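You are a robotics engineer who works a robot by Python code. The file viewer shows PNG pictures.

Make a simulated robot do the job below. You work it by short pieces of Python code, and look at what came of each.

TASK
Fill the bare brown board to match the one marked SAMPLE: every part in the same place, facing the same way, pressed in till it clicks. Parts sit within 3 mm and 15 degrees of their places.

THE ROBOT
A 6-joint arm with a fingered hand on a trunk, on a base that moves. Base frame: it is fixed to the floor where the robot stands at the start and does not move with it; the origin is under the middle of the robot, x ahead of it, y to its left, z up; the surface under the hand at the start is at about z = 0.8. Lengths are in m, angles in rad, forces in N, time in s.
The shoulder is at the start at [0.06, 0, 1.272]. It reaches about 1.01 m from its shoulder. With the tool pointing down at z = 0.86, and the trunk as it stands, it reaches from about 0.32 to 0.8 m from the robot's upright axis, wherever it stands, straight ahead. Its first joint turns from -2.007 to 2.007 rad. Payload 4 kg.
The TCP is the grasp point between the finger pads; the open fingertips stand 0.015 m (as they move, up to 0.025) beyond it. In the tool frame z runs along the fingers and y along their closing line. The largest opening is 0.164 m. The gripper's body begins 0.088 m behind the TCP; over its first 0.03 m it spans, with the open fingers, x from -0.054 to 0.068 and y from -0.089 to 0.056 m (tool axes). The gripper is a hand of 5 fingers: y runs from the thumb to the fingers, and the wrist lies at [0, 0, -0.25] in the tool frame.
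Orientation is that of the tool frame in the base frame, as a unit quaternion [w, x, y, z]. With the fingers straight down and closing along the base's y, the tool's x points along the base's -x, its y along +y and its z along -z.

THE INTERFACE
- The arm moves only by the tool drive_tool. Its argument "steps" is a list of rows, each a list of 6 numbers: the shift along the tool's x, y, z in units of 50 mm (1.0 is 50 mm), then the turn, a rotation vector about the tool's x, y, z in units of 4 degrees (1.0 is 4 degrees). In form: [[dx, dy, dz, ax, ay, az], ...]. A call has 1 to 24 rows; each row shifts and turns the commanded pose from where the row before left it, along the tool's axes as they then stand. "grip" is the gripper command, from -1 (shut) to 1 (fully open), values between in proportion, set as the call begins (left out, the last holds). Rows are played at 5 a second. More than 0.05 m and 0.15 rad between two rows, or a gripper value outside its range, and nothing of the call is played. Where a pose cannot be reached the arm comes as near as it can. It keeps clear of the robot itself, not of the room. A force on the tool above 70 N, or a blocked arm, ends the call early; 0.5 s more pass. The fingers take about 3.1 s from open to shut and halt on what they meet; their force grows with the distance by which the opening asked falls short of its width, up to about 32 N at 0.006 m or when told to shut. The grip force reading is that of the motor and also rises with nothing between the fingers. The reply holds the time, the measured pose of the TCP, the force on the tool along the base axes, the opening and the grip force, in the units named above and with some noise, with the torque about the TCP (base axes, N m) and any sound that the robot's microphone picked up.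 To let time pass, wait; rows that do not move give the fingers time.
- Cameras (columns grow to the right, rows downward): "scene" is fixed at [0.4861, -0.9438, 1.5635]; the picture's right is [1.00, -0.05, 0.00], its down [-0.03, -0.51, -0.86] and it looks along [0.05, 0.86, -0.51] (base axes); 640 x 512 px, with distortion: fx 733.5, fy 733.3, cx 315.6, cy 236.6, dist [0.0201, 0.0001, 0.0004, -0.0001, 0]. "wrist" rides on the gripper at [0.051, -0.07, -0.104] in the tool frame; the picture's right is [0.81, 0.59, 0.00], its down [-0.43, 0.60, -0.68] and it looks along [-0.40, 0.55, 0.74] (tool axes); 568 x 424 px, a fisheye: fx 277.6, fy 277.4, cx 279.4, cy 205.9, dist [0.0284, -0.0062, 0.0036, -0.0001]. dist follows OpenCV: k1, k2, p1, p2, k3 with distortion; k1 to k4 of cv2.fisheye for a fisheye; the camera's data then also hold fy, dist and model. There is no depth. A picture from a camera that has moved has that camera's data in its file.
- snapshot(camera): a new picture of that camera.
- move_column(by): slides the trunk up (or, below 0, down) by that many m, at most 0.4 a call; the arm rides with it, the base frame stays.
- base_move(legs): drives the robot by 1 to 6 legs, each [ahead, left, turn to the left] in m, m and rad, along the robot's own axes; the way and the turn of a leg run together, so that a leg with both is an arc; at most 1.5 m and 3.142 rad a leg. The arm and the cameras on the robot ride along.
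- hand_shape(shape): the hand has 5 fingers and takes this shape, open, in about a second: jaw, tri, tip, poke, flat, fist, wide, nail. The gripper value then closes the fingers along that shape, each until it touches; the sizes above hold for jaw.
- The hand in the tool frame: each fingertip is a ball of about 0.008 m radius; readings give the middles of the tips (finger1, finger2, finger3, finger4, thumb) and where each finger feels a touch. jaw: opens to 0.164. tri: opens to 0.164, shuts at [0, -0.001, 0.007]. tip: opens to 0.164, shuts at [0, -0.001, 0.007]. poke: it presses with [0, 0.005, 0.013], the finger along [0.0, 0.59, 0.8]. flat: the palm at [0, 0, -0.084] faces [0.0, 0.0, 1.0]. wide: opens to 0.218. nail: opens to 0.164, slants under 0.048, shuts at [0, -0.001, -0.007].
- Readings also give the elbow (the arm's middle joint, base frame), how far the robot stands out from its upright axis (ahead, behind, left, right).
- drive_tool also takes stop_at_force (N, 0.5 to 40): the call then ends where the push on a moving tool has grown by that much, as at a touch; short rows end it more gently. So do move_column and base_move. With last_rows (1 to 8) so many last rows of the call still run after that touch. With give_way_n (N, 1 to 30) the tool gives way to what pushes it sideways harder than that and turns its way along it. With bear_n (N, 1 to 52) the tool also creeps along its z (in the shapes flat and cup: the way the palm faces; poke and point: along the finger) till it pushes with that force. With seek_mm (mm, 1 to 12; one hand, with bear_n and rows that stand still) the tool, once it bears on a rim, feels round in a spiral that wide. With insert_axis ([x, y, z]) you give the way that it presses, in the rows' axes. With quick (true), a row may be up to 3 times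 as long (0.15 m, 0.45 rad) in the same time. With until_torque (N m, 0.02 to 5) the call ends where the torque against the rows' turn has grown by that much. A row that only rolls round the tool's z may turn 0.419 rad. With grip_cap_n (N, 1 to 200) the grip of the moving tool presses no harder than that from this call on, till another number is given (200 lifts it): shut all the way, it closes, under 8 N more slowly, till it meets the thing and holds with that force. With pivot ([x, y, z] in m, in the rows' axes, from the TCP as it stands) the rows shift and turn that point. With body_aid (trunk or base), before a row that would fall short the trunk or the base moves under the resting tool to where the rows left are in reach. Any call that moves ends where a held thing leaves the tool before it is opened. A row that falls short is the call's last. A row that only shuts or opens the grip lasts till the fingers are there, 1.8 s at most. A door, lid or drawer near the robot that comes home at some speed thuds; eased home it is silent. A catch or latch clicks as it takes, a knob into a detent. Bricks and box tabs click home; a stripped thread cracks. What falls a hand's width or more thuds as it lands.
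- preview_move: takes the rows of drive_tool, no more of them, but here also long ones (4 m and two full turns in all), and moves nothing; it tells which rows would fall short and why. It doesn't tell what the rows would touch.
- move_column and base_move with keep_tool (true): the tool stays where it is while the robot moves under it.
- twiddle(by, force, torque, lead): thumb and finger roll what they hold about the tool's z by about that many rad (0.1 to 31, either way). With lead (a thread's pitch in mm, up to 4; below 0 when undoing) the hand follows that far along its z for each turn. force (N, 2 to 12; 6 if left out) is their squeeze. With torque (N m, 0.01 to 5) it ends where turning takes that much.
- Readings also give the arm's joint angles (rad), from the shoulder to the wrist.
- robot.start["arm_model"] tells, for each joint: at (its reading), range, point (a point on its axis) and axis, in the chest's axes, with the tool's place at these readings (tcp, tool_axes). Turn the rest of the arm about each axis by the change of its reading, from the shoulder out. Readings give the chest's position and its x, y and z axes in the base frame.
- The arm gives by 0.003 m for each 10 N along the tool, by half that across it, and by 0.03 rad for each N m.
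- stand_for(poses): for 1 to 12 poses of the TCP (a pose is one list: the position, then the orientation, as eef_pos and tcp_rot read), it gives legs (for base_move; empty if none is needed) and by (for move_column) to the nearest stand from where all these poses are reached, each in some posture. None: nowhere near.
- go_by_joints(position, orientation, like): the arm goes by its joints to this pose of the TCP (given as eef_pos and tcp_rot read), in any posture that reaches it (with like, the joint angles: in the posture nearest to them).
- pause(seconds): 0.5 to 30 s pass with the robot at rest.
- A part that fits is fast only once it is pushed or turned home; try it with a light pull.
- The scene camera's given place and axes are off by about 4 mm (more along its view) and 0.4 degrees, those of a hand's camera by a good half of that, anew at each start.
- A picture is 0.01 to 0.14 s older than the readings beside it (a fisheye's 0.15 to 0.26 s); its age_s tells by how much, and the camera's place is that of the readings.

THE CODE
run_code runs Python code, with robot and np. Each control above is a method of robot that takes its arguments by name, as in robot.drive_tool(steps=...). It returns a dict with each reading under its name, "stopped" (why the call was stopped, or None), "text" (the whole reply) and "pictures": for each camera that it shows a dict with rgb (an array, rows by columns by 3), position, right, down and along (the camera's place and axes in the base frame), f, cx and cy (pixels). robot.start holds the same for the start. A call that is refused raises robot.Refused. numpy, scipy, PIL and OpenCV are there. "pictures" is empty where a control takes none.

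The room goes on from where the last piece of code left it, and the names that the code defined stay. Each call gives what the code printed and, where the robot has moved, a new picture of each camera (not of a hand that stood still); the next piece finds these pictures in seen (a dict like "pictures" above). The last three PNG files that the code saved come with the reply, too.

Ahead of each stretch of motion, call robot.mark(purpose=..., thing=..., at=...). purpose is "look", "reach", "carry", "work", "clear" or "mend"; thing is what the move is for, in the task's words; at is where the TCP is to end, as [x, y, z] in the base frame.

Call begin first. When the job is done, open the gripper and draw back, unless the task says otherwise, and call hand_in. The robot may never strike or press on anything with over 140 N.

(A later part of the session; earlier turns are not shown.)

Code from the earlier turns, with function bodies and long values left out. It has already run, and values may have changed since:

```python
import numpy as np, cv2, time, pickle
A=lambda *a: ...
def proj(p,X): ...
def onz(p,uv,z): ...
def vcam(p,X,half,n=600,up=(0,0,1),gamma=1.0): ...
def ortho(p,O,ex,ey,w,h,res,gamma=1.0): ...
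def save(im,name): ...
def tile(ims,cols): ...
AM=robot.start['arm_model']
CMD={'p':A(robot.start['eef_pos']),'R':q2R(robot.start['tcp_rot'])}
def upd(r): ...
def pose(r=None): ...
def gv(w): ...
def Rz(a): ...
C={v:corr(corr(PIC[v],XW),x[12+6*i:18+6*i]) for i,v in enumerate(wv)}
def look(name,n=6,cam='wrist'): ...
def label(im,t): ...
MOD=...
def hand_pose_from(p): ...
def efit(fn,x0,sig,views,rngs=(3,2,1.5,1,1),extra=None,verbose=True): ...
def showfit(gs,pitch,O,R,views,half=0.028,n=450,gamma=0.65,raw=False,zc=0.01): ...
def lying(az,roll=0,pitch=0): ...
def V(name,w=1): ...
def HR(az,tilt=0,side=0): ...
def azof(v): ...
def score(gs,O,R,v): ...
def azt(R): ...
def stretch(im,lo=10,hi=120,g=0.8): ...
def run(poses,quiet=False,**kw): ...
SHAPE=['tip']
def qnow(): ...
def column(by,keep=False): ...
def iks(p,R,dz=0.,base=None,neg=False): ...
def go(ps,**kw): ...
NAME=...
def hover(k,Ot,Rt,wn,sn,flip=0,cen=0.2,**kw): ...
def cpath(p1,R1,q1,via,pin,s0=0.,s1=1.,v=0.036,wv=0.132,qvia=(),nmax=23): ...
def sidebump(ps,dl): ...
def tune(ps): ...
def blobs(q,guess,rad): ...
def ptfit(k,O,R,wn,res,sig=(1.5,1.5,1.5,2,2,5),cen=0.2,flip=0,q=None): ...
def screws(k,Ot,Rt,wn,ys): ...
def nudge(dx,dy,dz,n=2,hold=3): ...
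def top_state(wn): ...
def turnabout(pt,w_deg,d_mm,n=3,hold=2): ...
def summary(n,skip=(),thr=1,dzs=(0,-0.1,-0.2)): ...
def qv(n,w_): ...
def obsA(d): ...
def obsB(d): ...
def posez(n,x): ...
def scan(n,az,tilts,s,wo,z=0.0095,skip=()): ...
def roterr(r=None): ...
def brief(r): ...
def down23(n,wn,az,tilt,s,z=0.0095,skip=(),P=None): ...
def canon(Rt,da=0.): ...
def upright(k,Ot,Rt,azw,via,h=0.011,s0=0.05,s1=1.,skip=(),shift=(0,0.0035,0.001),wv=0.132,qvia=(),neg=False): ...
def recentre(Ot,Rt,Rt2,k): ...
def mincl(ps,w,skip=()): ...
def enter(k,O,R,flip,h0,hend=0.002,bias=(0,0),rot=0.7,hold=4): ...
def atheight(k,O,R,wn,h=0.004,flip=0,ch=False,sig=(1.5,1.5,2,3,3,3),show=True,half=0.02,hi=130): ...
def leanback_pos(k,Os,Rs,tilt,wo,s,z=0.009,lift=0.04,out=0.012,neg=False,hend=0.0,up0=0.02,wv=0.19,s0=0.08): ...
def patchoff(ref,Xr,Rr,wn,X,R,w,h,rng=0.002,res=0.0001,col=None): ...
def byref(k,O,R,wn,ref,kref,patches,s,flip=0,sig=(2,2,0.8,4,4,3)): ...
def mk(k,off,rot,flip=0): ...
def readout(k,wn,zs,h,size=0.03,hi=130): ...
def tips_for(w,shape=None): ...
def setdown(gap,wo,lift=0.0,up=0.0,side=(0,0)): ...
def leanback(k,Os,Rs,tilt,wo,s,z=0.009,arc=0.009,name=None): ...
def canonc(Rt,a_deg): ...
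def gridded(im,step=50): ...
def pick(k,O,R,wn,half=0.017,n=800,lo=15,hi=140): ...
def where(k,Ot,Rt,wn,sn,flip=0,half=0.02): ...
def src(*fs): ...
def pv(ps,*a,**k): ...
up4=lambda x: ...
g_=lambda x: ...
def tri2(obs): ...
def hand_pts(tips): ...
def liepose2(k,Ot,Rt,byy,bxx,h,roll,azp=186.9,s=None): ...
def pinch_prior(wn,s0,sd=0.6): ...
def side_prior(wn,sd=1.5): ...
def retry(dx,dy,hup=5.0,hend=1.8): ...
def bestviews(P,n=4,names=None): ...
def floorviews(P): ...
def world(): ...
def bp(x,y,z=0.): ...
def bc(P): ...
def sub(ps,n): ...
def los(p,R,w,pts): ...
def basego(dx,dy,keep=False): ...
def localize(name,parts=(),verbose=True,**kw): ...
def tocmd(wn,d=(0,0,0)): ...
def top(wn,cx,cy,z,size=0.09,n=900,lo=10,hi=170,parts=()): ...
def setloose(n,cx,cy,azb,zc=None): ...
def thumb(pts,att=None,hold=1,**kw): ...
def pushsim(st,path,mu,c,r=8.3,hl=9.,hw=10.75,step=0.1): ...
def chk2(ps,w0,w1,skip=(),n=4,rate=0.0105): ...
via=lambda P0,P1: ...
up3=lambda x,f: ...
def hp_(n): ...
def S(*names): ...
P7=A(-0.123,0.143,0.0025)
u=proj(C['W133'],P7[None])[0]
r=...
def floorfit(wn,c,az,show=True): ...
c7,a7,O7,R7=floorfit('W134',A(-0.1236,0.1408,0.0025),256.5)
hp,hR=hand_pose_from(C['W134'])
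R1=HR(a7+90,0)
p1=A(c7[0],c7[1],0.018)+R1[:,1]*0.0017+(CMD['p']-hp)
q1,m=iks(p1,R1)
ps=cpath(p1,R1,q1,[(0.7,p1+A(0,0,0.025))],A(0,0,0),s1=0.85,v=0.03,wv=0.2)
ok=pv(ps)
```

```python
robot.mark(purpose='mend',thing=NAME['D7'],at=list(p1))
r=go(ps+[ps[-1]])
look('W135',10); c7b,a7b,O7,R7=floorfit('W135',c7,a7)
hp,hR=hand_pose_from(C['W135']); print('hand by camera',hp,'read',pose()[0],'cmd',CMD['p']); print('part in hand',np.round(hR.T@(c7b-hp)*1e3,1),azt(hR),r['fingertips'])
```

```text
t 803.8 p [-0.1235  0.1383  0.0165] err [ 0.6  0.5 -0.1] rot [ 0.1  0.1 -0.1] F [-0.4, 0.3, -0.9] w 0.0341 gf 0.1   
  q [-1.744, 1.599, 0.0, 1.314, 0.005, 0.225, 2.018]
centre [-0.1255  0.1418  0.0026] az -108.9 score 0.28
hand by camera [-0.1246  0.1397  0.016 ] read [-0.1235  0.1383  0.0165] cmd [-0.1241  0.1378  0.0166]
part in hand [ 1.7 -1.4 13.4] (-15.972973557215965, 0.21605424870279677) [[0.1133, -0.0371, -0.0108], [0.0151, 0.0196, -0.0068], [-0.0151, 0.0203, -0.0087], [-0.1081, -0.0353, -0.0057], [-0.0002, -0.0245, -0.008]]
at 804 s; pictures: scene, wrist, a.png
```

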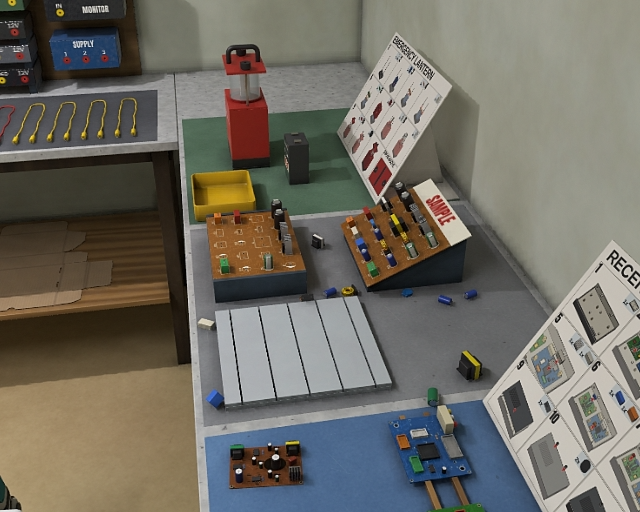

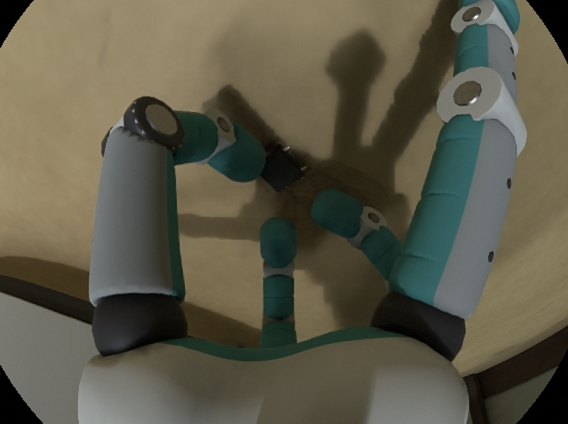

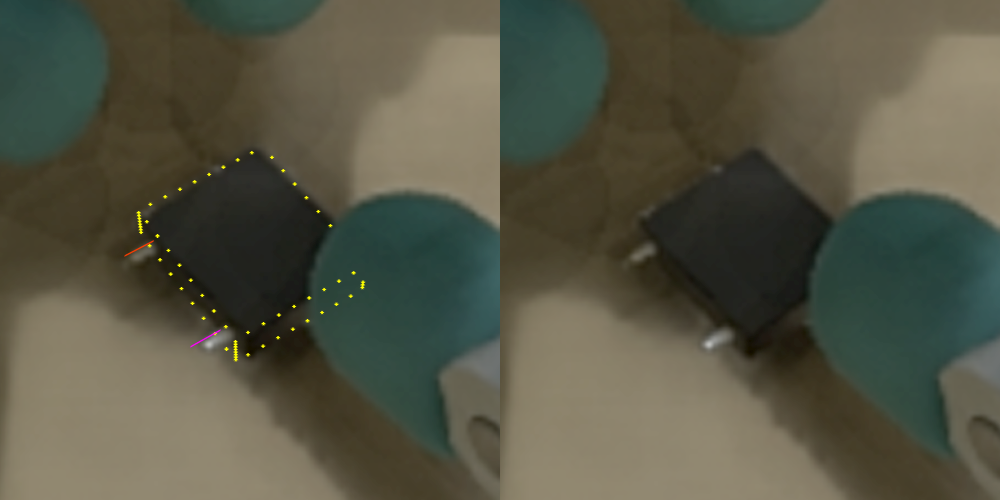

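```python
Rc=CMD['R']; p0=CMD['p']+Rc[:,0]*0.0007
robot.mark(purpose='mend',thing=NAME['D7'],at=[float(p0[0]),float(p0[1]),0.002])
r=run([(A(p0[0],p0[1],z),Rc) for z in (0.011,0.007,0.0045,0.003,0.0015,0.0,-0.0015)],stop_at_force=2.5)
print(r['fingertips'],r['moment'])
look('W136',8); save(vcam(C['W136'],c7,0.04,700,gamma=0.6)['rgb'],'a.png')
```

```text
t 806.0 p [-0.1232  0.1405  0.0004] err [0.7 2.  0. ] rot [ 0.3  0.  -0.1] F [0.3, -0.6, -0.5] w 0.0341 gf 0.0 STOP stopped in row 7: the force on the tool changed by as much as was asked; the commanded pose now lies on the row's line, as far along as the tool got  
[[0.1133, -0.0371, -0.0108], [0.0151, 0.0196, -0.0068], [-0.0151, 0.0203, -0.0087], [-0.1133, -0.0373, -0.0108], [-0.0002, -0.0245, -0.008]] [0.01, 0.0, 0.0]
at 806 s; pictures: scene, wrist, a.png
```

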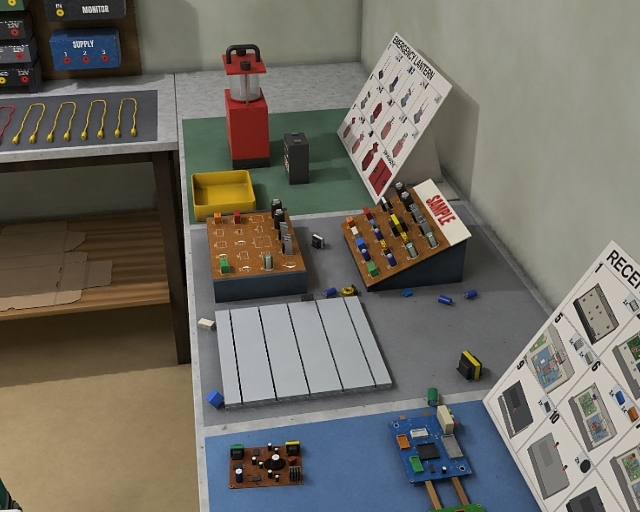

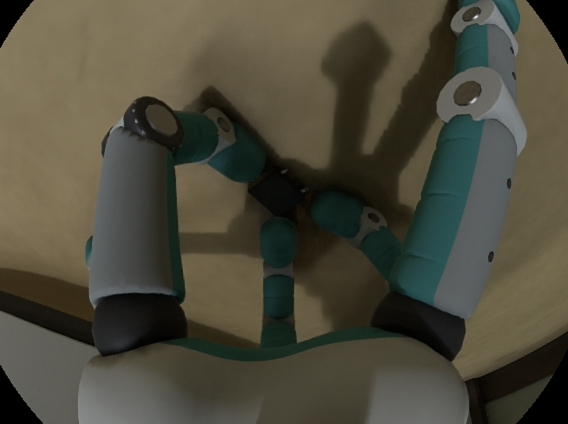

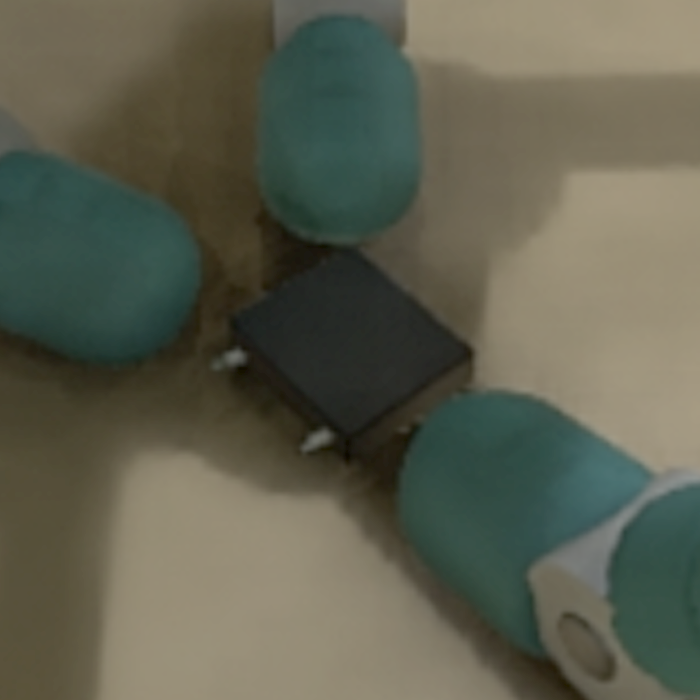

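```python
z6=[0.0]*6
r=upd(robot.drive_tool(steps=[z6]*4,bear_n=3)); CMD['p'],CMD['R']=pose(r); brief(r); print(r['fingertips'],r['moment'])
r=upd(robot.drive_tool(steps=[z6]*7,bear_n=3,grip=-1,grip_cap_n=5)); CMD['p'],CMD['R']=pose(r); brief(r); print(r['fingertips'],r['moment'])
look('W137',8); save(vcam(C['W137'],c7,0.04,700,gamma=0.6)['rgb'],'a.png')
```

```text
t 807.2 p [-0.123   0.1408  0.    ] err [0. 0. 0.] rot [0. 0. 0.] F [0.34, -0.48, 2.86] w 0.0341 gf 0.1   {2: [15.0, 19.7, -0.5], 3: [-14.6, 20.0, -0.1], 5: [0.2, -25.4, 0.2]}
[[0.1133, -0.0371, -0.0108], [0.0138, 0.0201, -0.0073], [-0.0151, 0.0203, -0.0087], [-0.1127, -0.0359, -0.011], [-0.0002, -0.0245, -0.008]] [0.0, -0.04, -0.01]
t 809.0 p [-0.1234  0.1402  0.0006] err [0. 0. 0.] rot [0. 0. 0.] F [0.54, -0.18, 3.25] w 0.0226 gf 5.1   {1: [105.4, -34.3, 0.5], 2: [9.4, 9.1, -6.1], 3: [-9.9, 8.5, -5.1], 4: [-107.0, -34.2, 1.2], 5: [-0.2, -13.5, -5.1]}
[[0.106, -0.0334, -0.005], [0.0104, 0.0143, -0.0084], [-0.0123, 0.0149, -0.0079], [-0.107, -0.0337, -0.0052], [-0.0002, -0.0173, -0.0085]] [0.05, 0.15, -0.01]
at 809 s; pictures: scene, wrist, a.png
```

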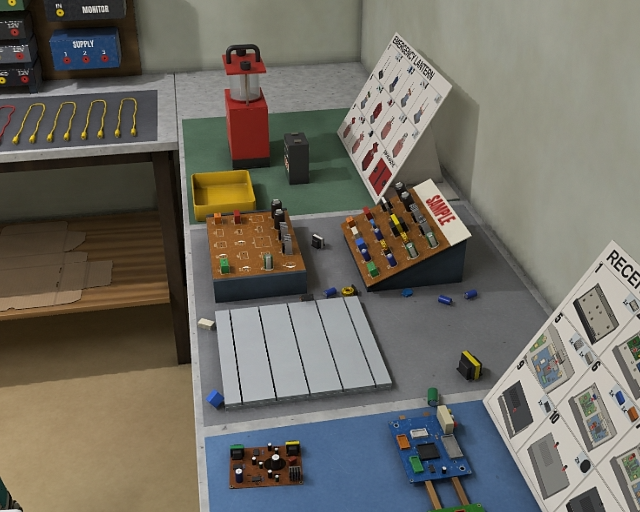

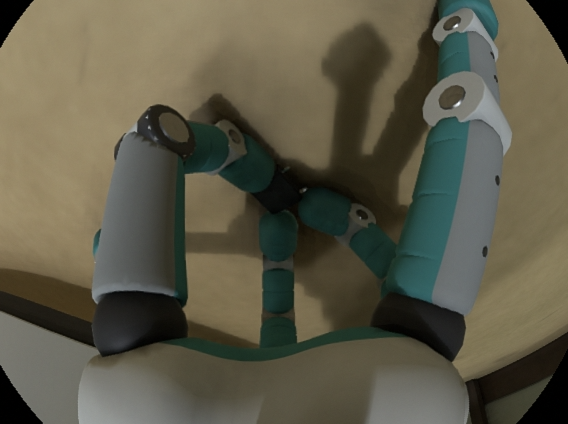

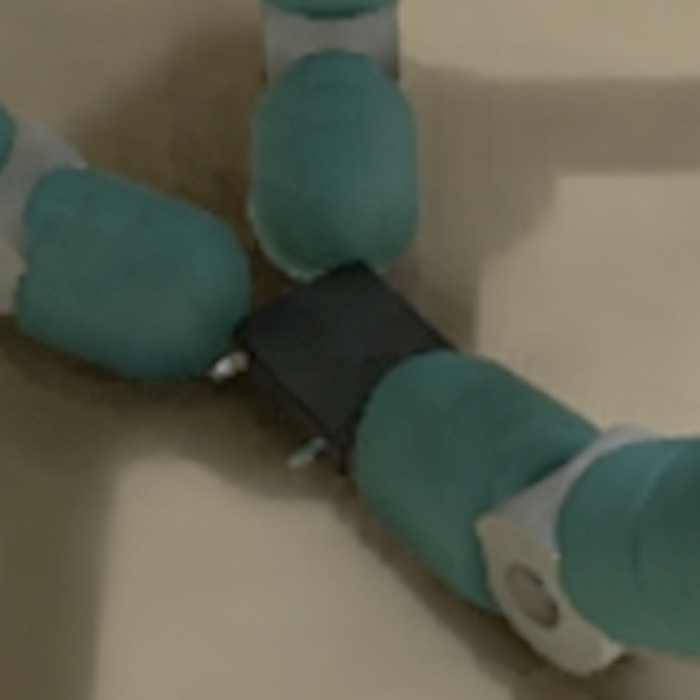

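```python
Rc=CMD['R']; p0=CMD['p'].copy()
robot.mark(purpose='mend',thing=NAME['D7'],at=list(p0+A(0,0,0.035)))
r=run([(p0+A(0,0,z),Rc) for z in (0.004,0.011,0.019,0.027,0.035,0.035)]); print(r['fingertips'])
look('W138',8); save(vcam(C['W138'],c7+A(0,0,0.035),0.03,700,gamma=0.6)['rgb'],'a.png')
```

```text
t 810.5 p [-0.1229  0.1385  0.0343] err [ 0.5 -1.7 -1.3] rot [ 0.1 -0.2 -0.1] F [0.0, 0.7, 0.9] w 0.0225 gf 5.2   {2: [9.4, 9.5, -6.3], 3: [-9.5, 9.2, -6.5], 5: [0.0, -12.6, -4.6]}
[[0.1008, -0.0334, -0.0005], [0.0107, 0.0148, -0.0089], [-0.0123, 0.0149, -0.0079], [-0.1014, -0.0325, -0.0012], [-0.0002, -0.0173, -0.0085]]
at 811 s; pictures: scene, wrist, a.png
```

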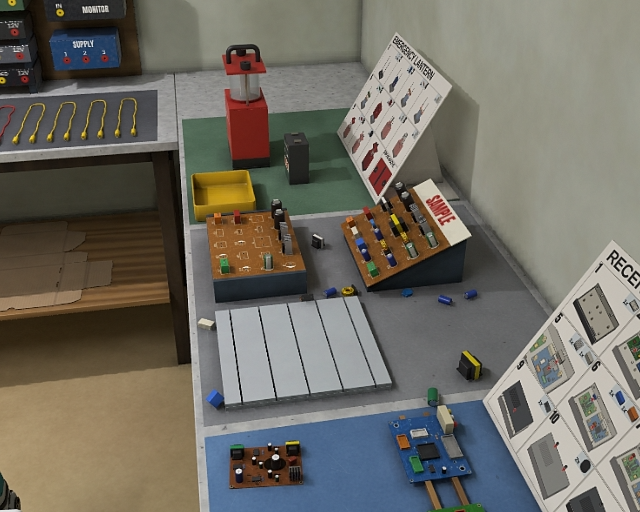

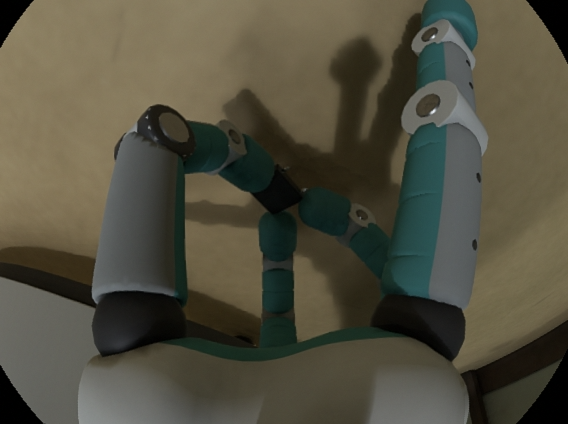

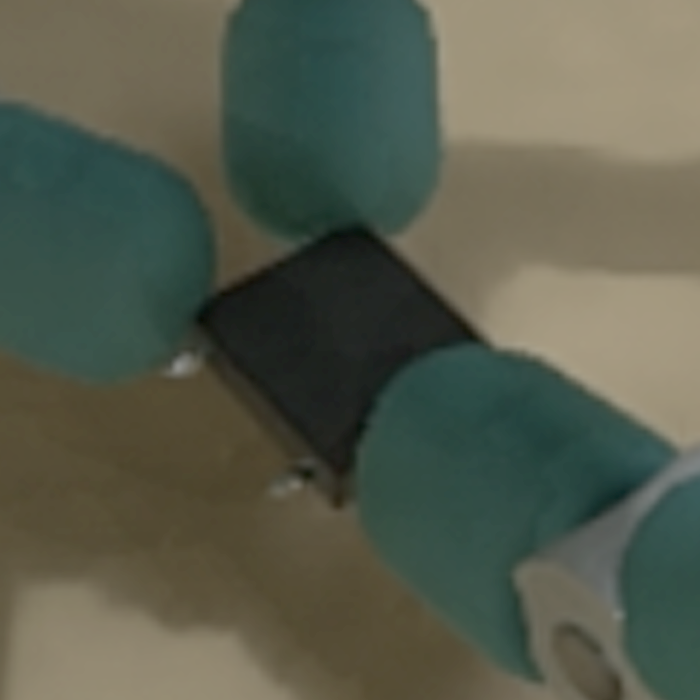

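```python
r=upd(robot.pause(seconds=2.0)); brief(r); print(r['fingertips'])
look('W139',8)
a=vcam(C['W138'],c7+A(0,0,0.036),0.022,600,gamma=0.5)['rgb']; b=vcam(C['W139'],c7+A(0,0,0.036),0.022,600,gamma=0.5)['rgb']
save(tile([a,b,np.clip(128+4*(b.astype(int)-a.astype(int)),0,255).astype(np.uint8)],3),'a.png')
```

```text
t 812.5 p [-0.123   0.1386  0.0344] err [ 0.4 -1.6 -1.2] rot [ 0.1 -0.2 -0.1] F [-0.05, 0.14, 0.13] w 0.0225 gf 4.7   {2: [9.3, 9.2, -5.8], 3: [-10.3, 8.9, -5.8], 5: [-0.3, -12.9, -5.2]}
[[0.1008, -0.0334, -0.0005], [0.0107, 0.0148, -0.0089], [-0.0109, 0.0153, -0.0077], [-0.1014, -0.0325, -0.0012], [-0.0002, -0.0173, -0.0085]]
at 813 s; pictures: scene, wrist, a.png
```

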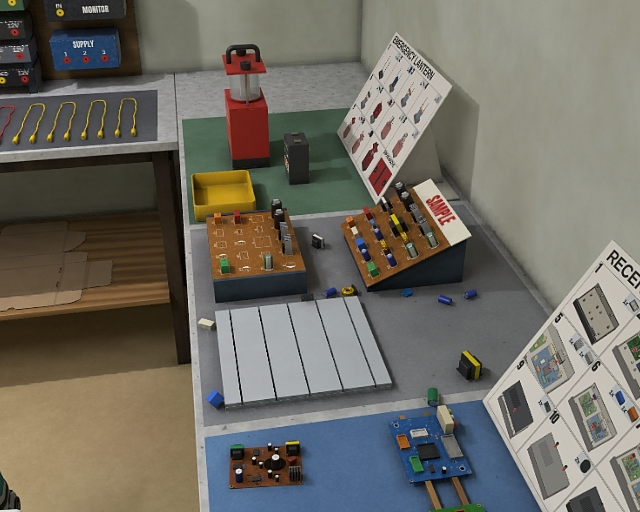

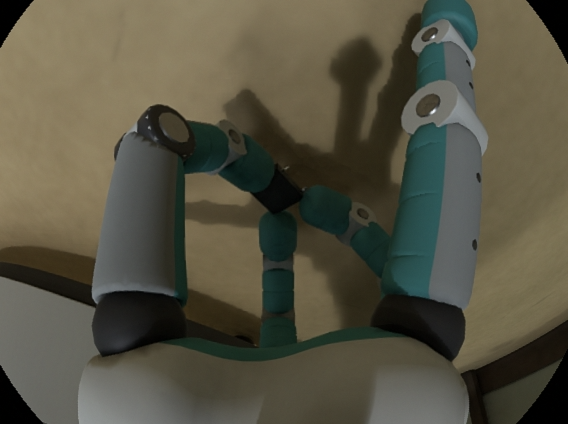

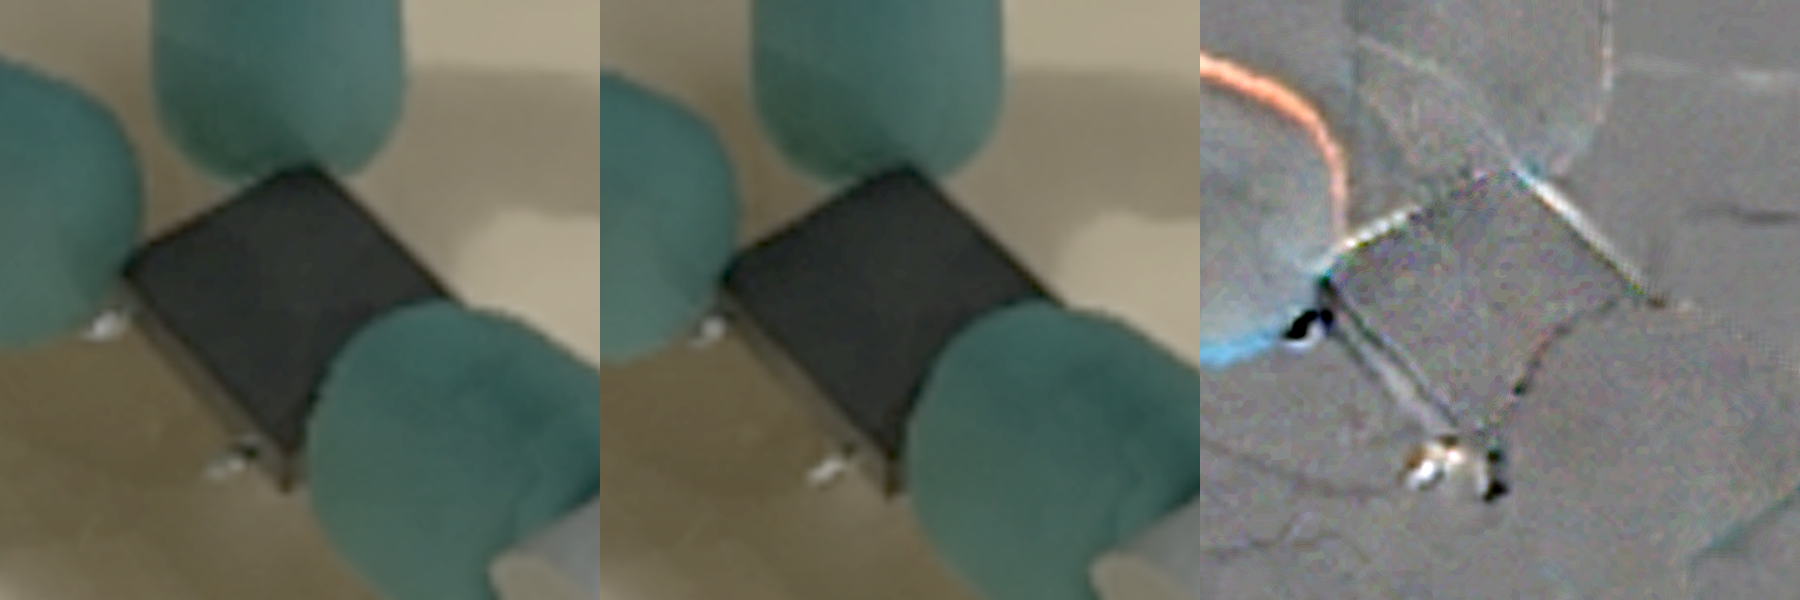

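```python
r=upd(robot.pause(seconds=3.0)); brief(r); print(r['fingertips'])
look('W140',8)
a=vcam(C['W139'],c7+A(0,0,0.036),0.022,600,gamma=0.5)['rgb']; b=vcam(C['W140'],c7+A(0,0,0.036),0.022,600,gamma=0.5)['rgb']
save(tile([a,b,np.clip(128+4*(b.astype(int)-a.astype(int)),0,255).astype(np.uint8)],3),'a.png')
```

```text
t 815.5 p [-0.123   0.1386  0.0344] err [ 0.4 -1.6 -1.2] rot [ 0.1 -0.2 -0.1] F [0.07, -0.03, -0.16] w 0.0219 gf 5.0   {2: [9.3, 9.5, -6.2], 3: [-10.4, 8.7, -5.7], 5: [0.3, -12.6, -4.8]}
[[0.1008, -0.0334, -0.0005], [0.0107, 0.0148, -0.0089], [-0.0109, 0.0153, -0.0077], [-0.1014, -0.0325, -0.0012], [-0.0002, -0.0173, -0.0085]]
at 816 s; pictures: scene, wrist, a.png
```

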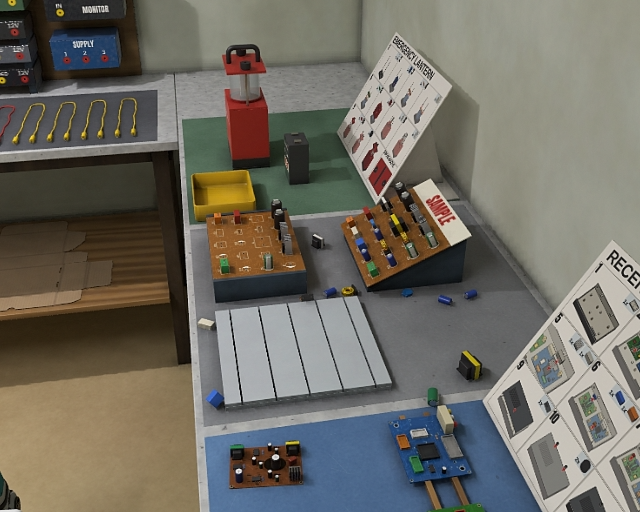

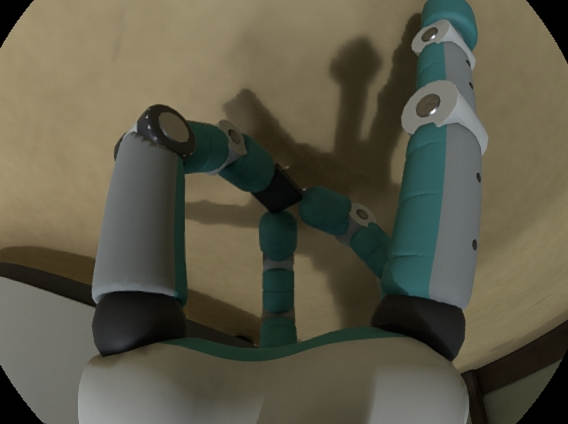

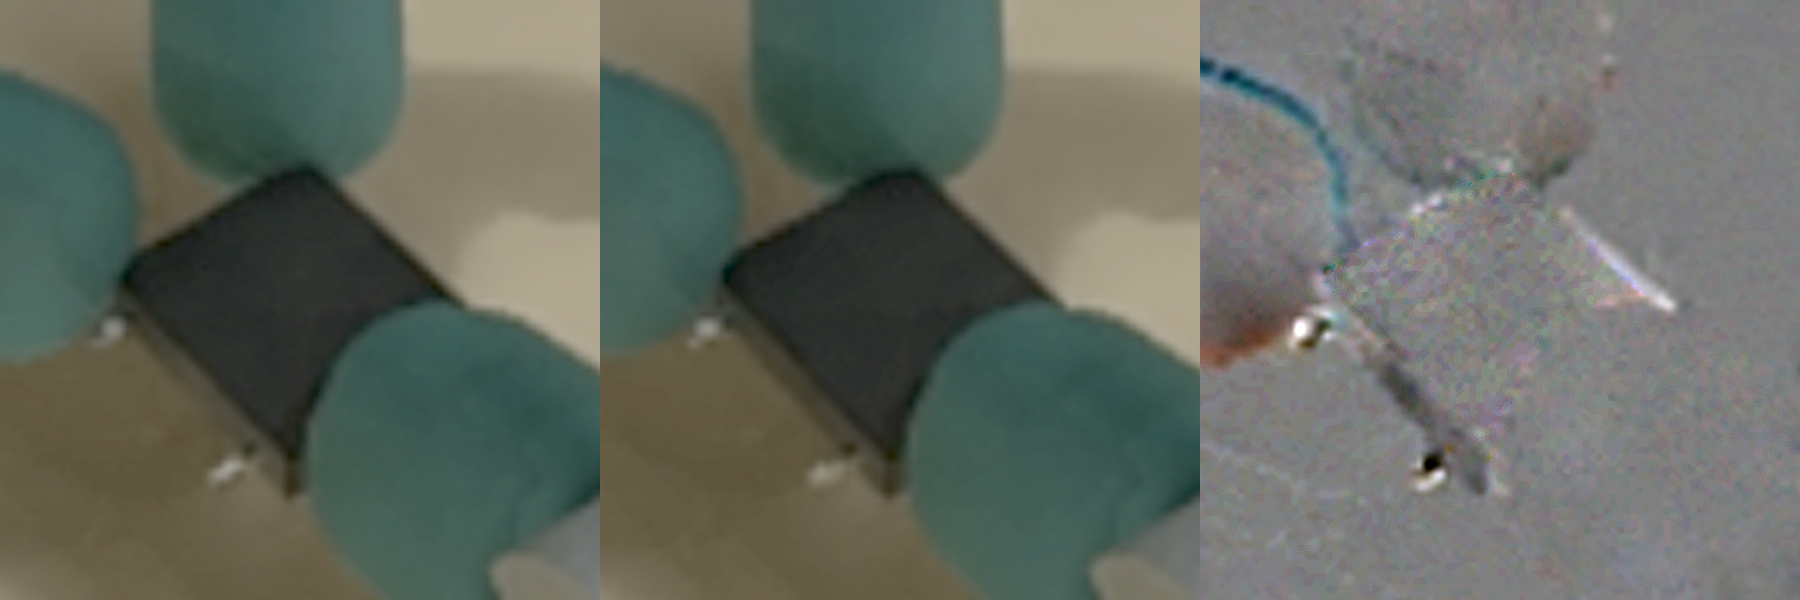

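```python
Rc=CMD['R']; p0=CMD['p'].copy()
robot.mark(purpose='mend',thing=NAME['D7'],at=[float(p0[0]),float(p0[1]),0.0])
r=run([(A(p0[0],p0[1],z),Rc) for z in (0.024,0.012,0.005,0.002,0.001)],grip_cap_n=2.5)
r=upd(robot.drive_tool(steps=[z6]*7,bear_n=9)); CMD['p'],CMD['R']=pose(r); brief(r); print(r['fingertips'],r['moment'])
look('W141',8)
save(vcam(C['W141'],c7+A(0,0,0.001),0.022,700,gamma=0.5)['rgb'],'a.png')
```

```text
t 816.8 p [-0.1234  0.1406  0.0029] err [0.  0.4 1.9] rot [ 0.7 -0.  -0.3] F [1.4, -2.6, 6.7] w 0.0215 gf 2.9   {1: [103.8, -33.2, 3.8], 2: [9.3, 9.0, -4.5], 3: [-9.6, 8.7, -4.7], 4: [-106.4, -34.2, 0.6], 5: [0.3, -13.1, -5.1]}
t 818.5 p [-0.1238  0.1416  0.0001] err [0. 0. 0.] rot [0. 0. 0.] F [1.51, -1.14, 8.31] w 0.0221 gf 2.2   {1: [106.3, -34.2, 2.1], 2: [8.3, 10.5, -3.4], 3: [-9.9, 9.6, -5.0], 4: [-108.1, -34.4, 0.2], 5: [0.2, -13.0, -5.7]}
[[0.1064, -0.0327, -0.0048], [0.0114, 0.0145, -0.0065], [-0.0124, 0.0157, -0.0084], [-0.1078, -0.0345, -0.0061], [0.0005, -0.0195, -0.0081]] [0.14, 0.22, -0.02]
at 819 s; pictures: scene, wrist, a.png
```

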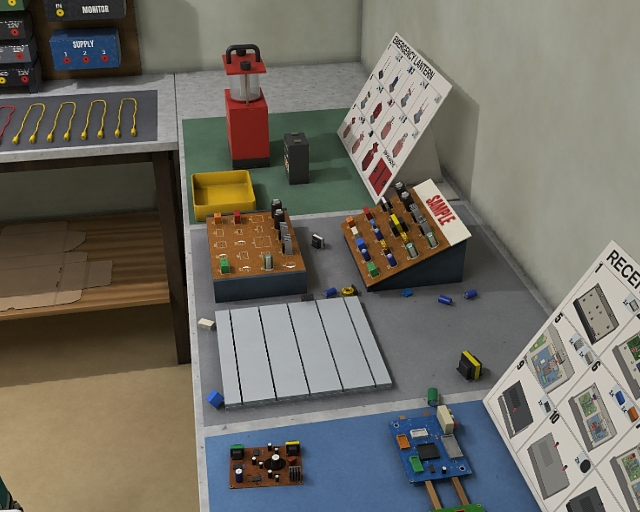

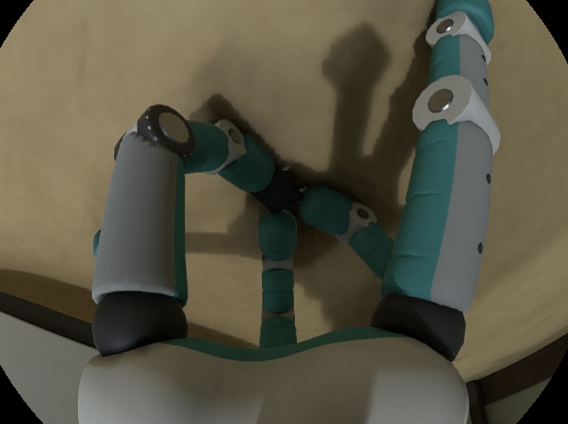

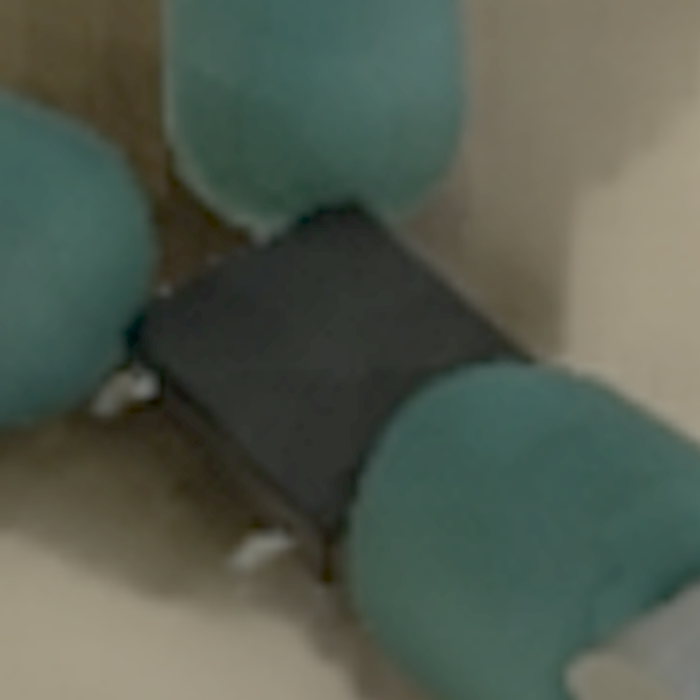

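```python
Rc=CMD['R']; p0=CMD['p'].copy()
robot.mark(purpose='mend',thing=NAME['D7'],at=list(p0+A(0,0,0.035)))
r=run([(p0+A(0,0,z),Rc) for z in (0.003,0.009,0.017,0.026,0.035,0.035)]); print(r['fingertips'])
look('W142',8)
r=upd(robot.pause(seconds=2.5)); brief(r); print(r['fingertips'])
look('W143',8)
a=vcam(C['W142'],c7+A(0,0,0.036),0.022,600,gamma=0.5)['rgb']; b=vcam(C['W143'],c7+A(0,0,0.036),0.022,600,gamma=0.5)['rgb']
save(tile([a,b,np.clip(128+4*(b.astype(int)-a.astype(int)),0,255).astype(np.uint8)],3),'a.png')
```

```text
t 820.2 p [-0.1234  0.1404  0.0334] err [ 0.4 -1.2 -1.7] rot [-0.1 -0.2 -0.2] F [-0.3, -0.4, -0.1] w 0.0228 gf 2.5   {2: [8.5, 9.1, -4.7], 3: [-9.1, 8.9, -4.3], 5: [-0.4, -13.1, -4.9]}
[[0.1055, -0.035, -0.0048], [0.0114, 0.0145, -0.0065], [-0.0109, 0.0149, -0.0085], [-0.1079, -0.0347, -0.0057], [0.0005, -0.0195, -0.0081]]
t 822.7 p [-0.1234  0.1403  0.0334] err [ 0.4 -1.3 -1.7] rot [-0.1 -0.2 -0.2] F [0.21, -0.08, 0.01] w 0.0138 gf 0.1   
[[0.1109, -0.0362, -0.0089], [0.0087, 0.0114, -0.008], [-0.0096, 0.0128, -0.0074], [-0.11, -0.0365, -0.0082], [0.0002, -0.0151, -0.0072]]
at 823 s; pictures: scene, wrist, a.png
```

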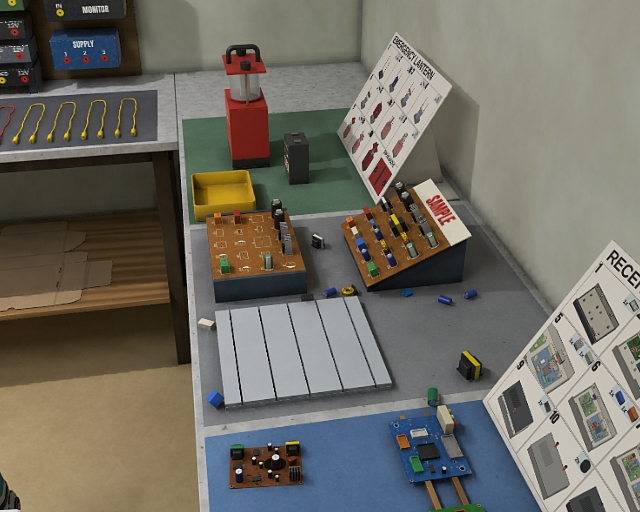

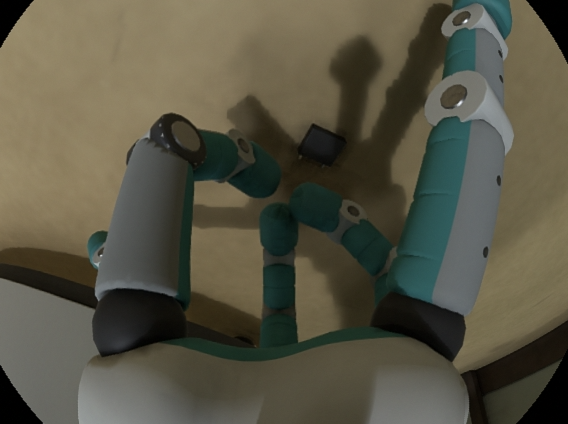

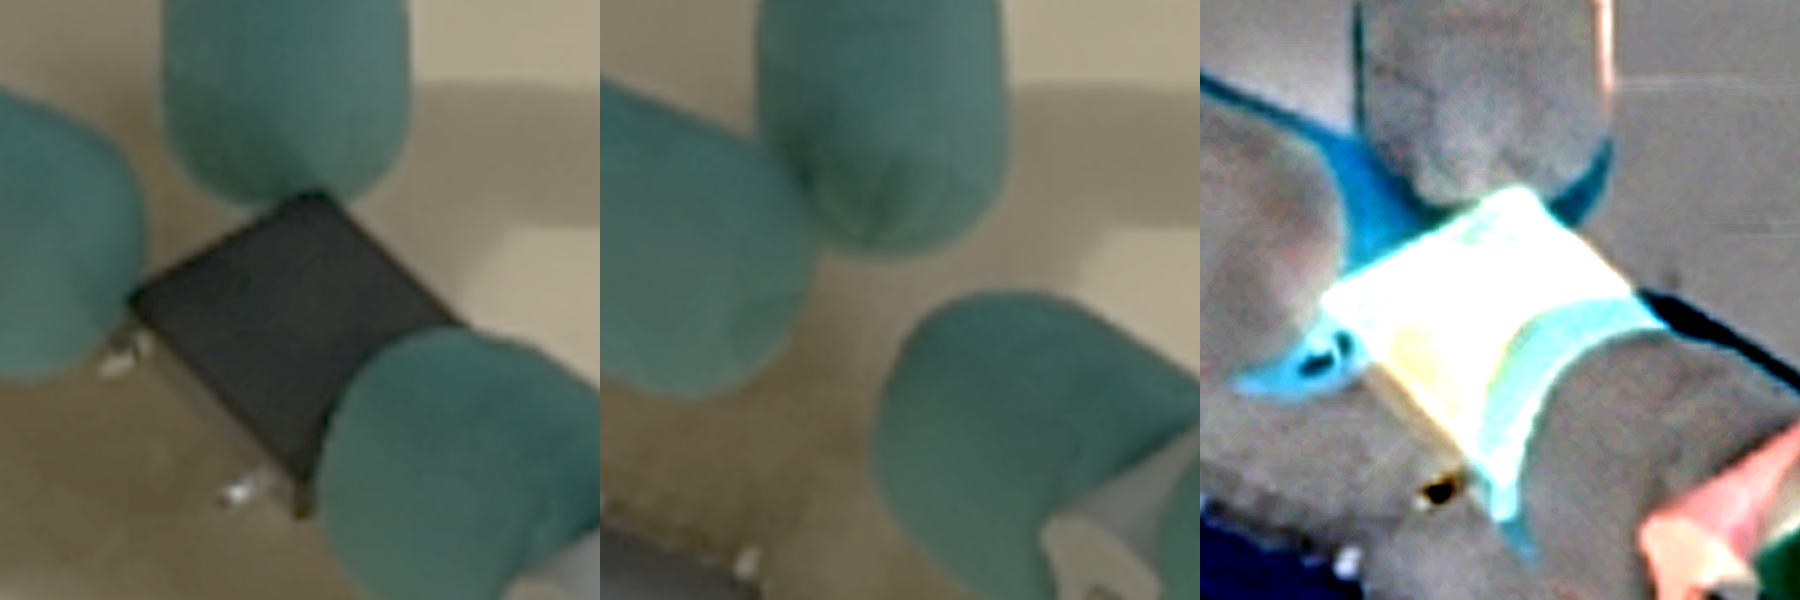

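```python
ims=[]
for n in ('W136','W137','W138','W140','W141','W142'):
    im=C[n]['rgb'][140:240,235:335]; im=stretch(cv2.resize(im,None,fx=6.4,fy=6.4,interpolation=cv2.INTER_CUBIC),10,110,0.75).copy()
    for g in range(0,640,64):
        for h in range(0,640,64): cv2.circle(im,(g,h),1,(255,0,255),-1)
    ims.append(label(im,n))
save(tile(ims,3),'a.png')
```

```text
at 823 s; pictures: a.png
```

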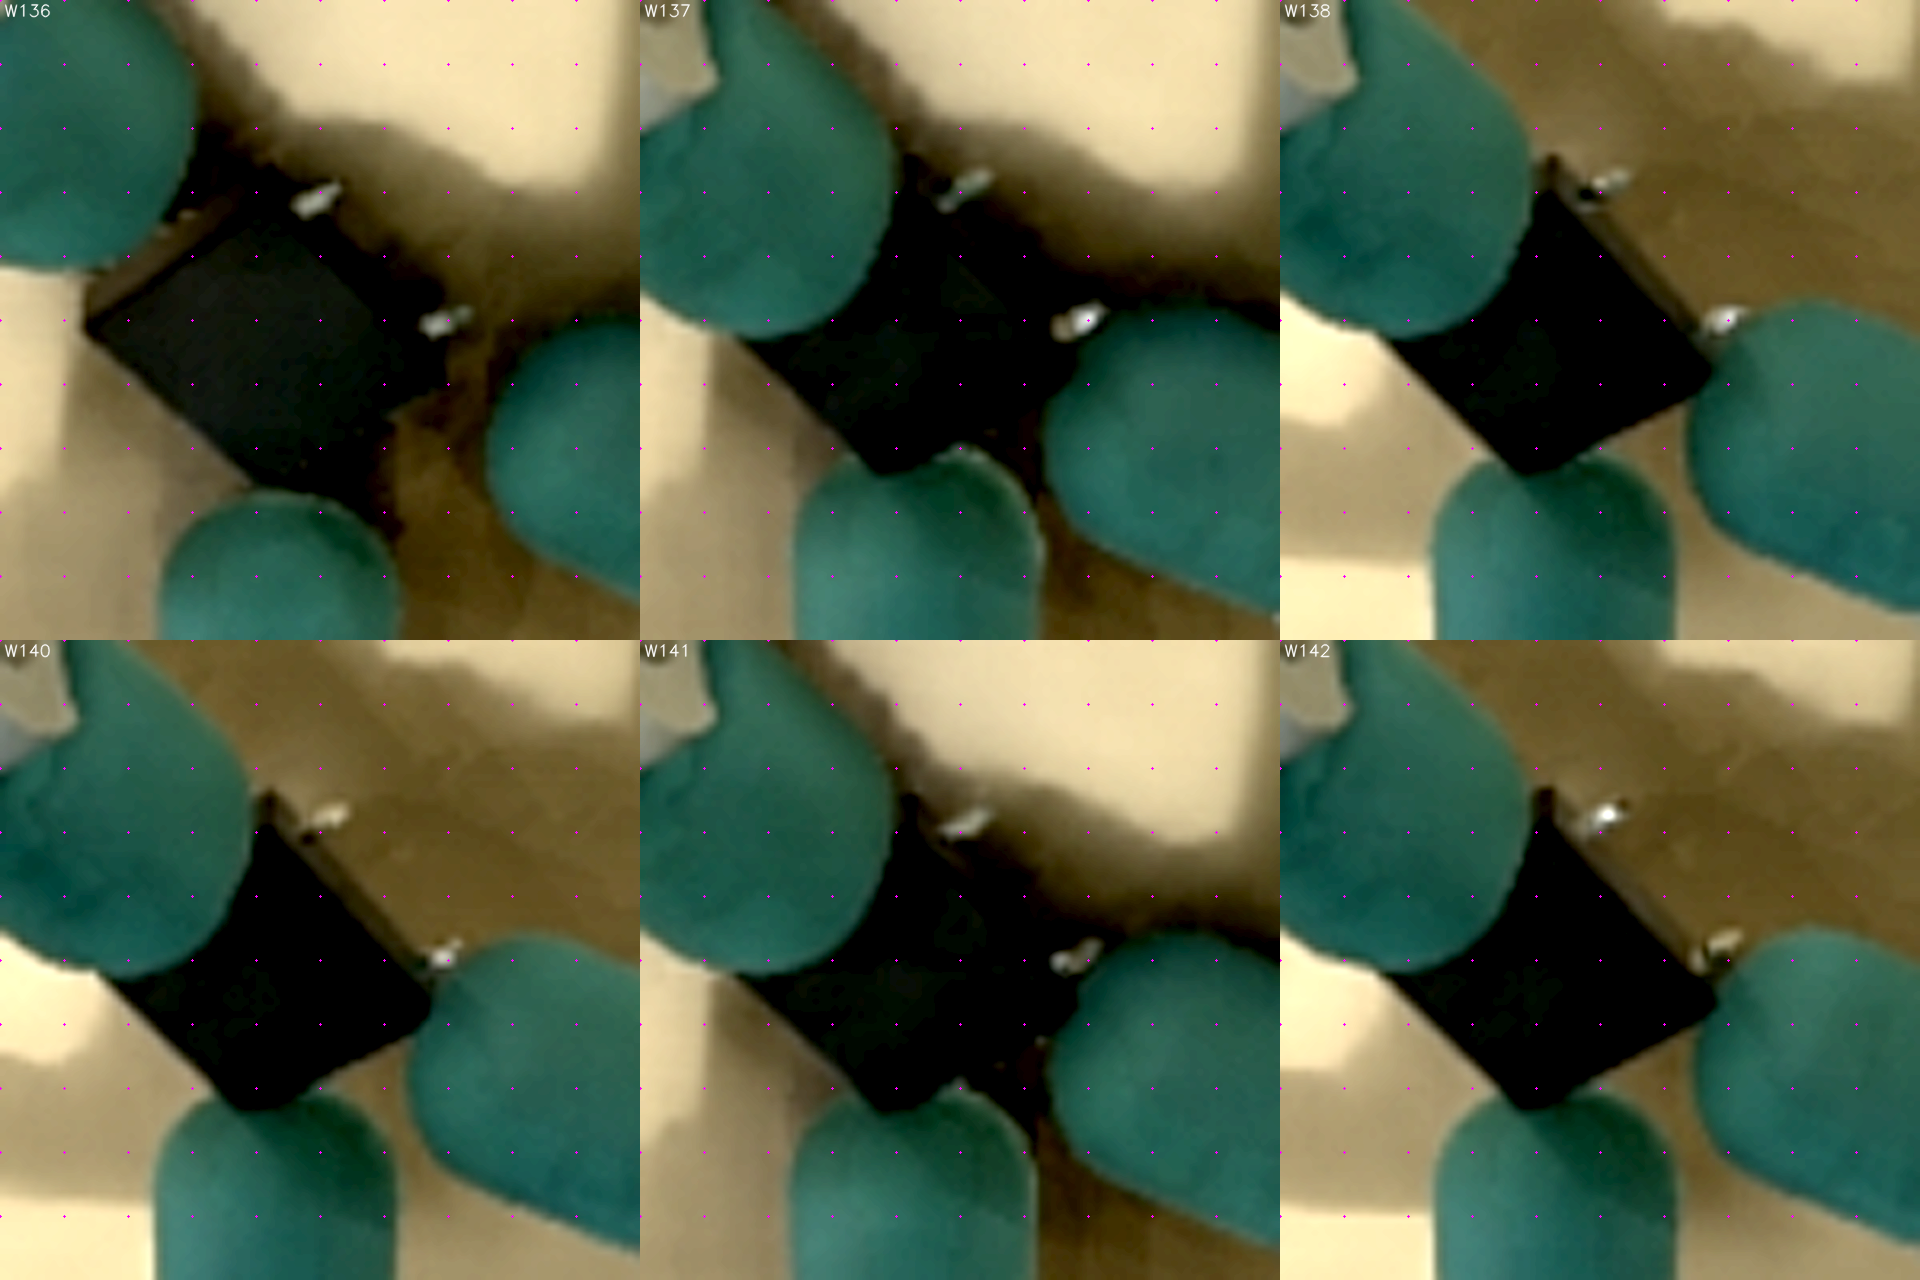

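```python
look('W144',10)
cg=onz(C['W144'],(322,146),0.005); print(cg)
z=stretch(ortho(C['W144'],A(cg[0],cg[1],0.005),A(0,-1,0),A(-1,0,0),0.06,0.06,0.06/720),10,160,0.7)
save(z,'b.png')
print(AM)
```

```text
[-0.109   0.1631  0.005 ]
{'at': [0.38327, 0.25918, 0.0, 2.01359, -0.00017, 0.86882, -1.95407], 'range': [[-1.95477, 1.95477], [-0.31416, 2.70526], [0.0, 0.0], [0.03491, 2.56563], [-2.86234, 2.86234], [-1.41372, 1.41372], [-3.00197, 3.00197]], 'point': [[0.0587, -0.0003, -0.0996], [0.0586, -0.0003, 0.0004], [0.0836, -0.0105, 0.1027], [0.177, -0.0483, 0.3315], [0.292, -0.0946, 0.2779], [0.4869, -0.1731, 0.1006], [0.487, -0.1731, 0.0306]], 'axis': [[0.0011, 0.0003, -1.0], [0.3739, 0.9275, 0.0007], [0.0, 0.0, 0.0], [0.3739, 0.9275, 0.0007], [0.709, -0.2854, -0.6449], [0.3739, 0.9275, 0.0006], [0.0011, 0.0002, -1.0]], 'slides': [False, False, False, False, False, False, False], 'tcp': [0.4872, -0.173, -0.1494], 'tool_axes': [[-1.0, -0.0001, -0.0011], [-0.0001, 1.0, 0.0002], [0.0011, 0.0002, -1.0]]}
at 823 s; pictures: b.png
```

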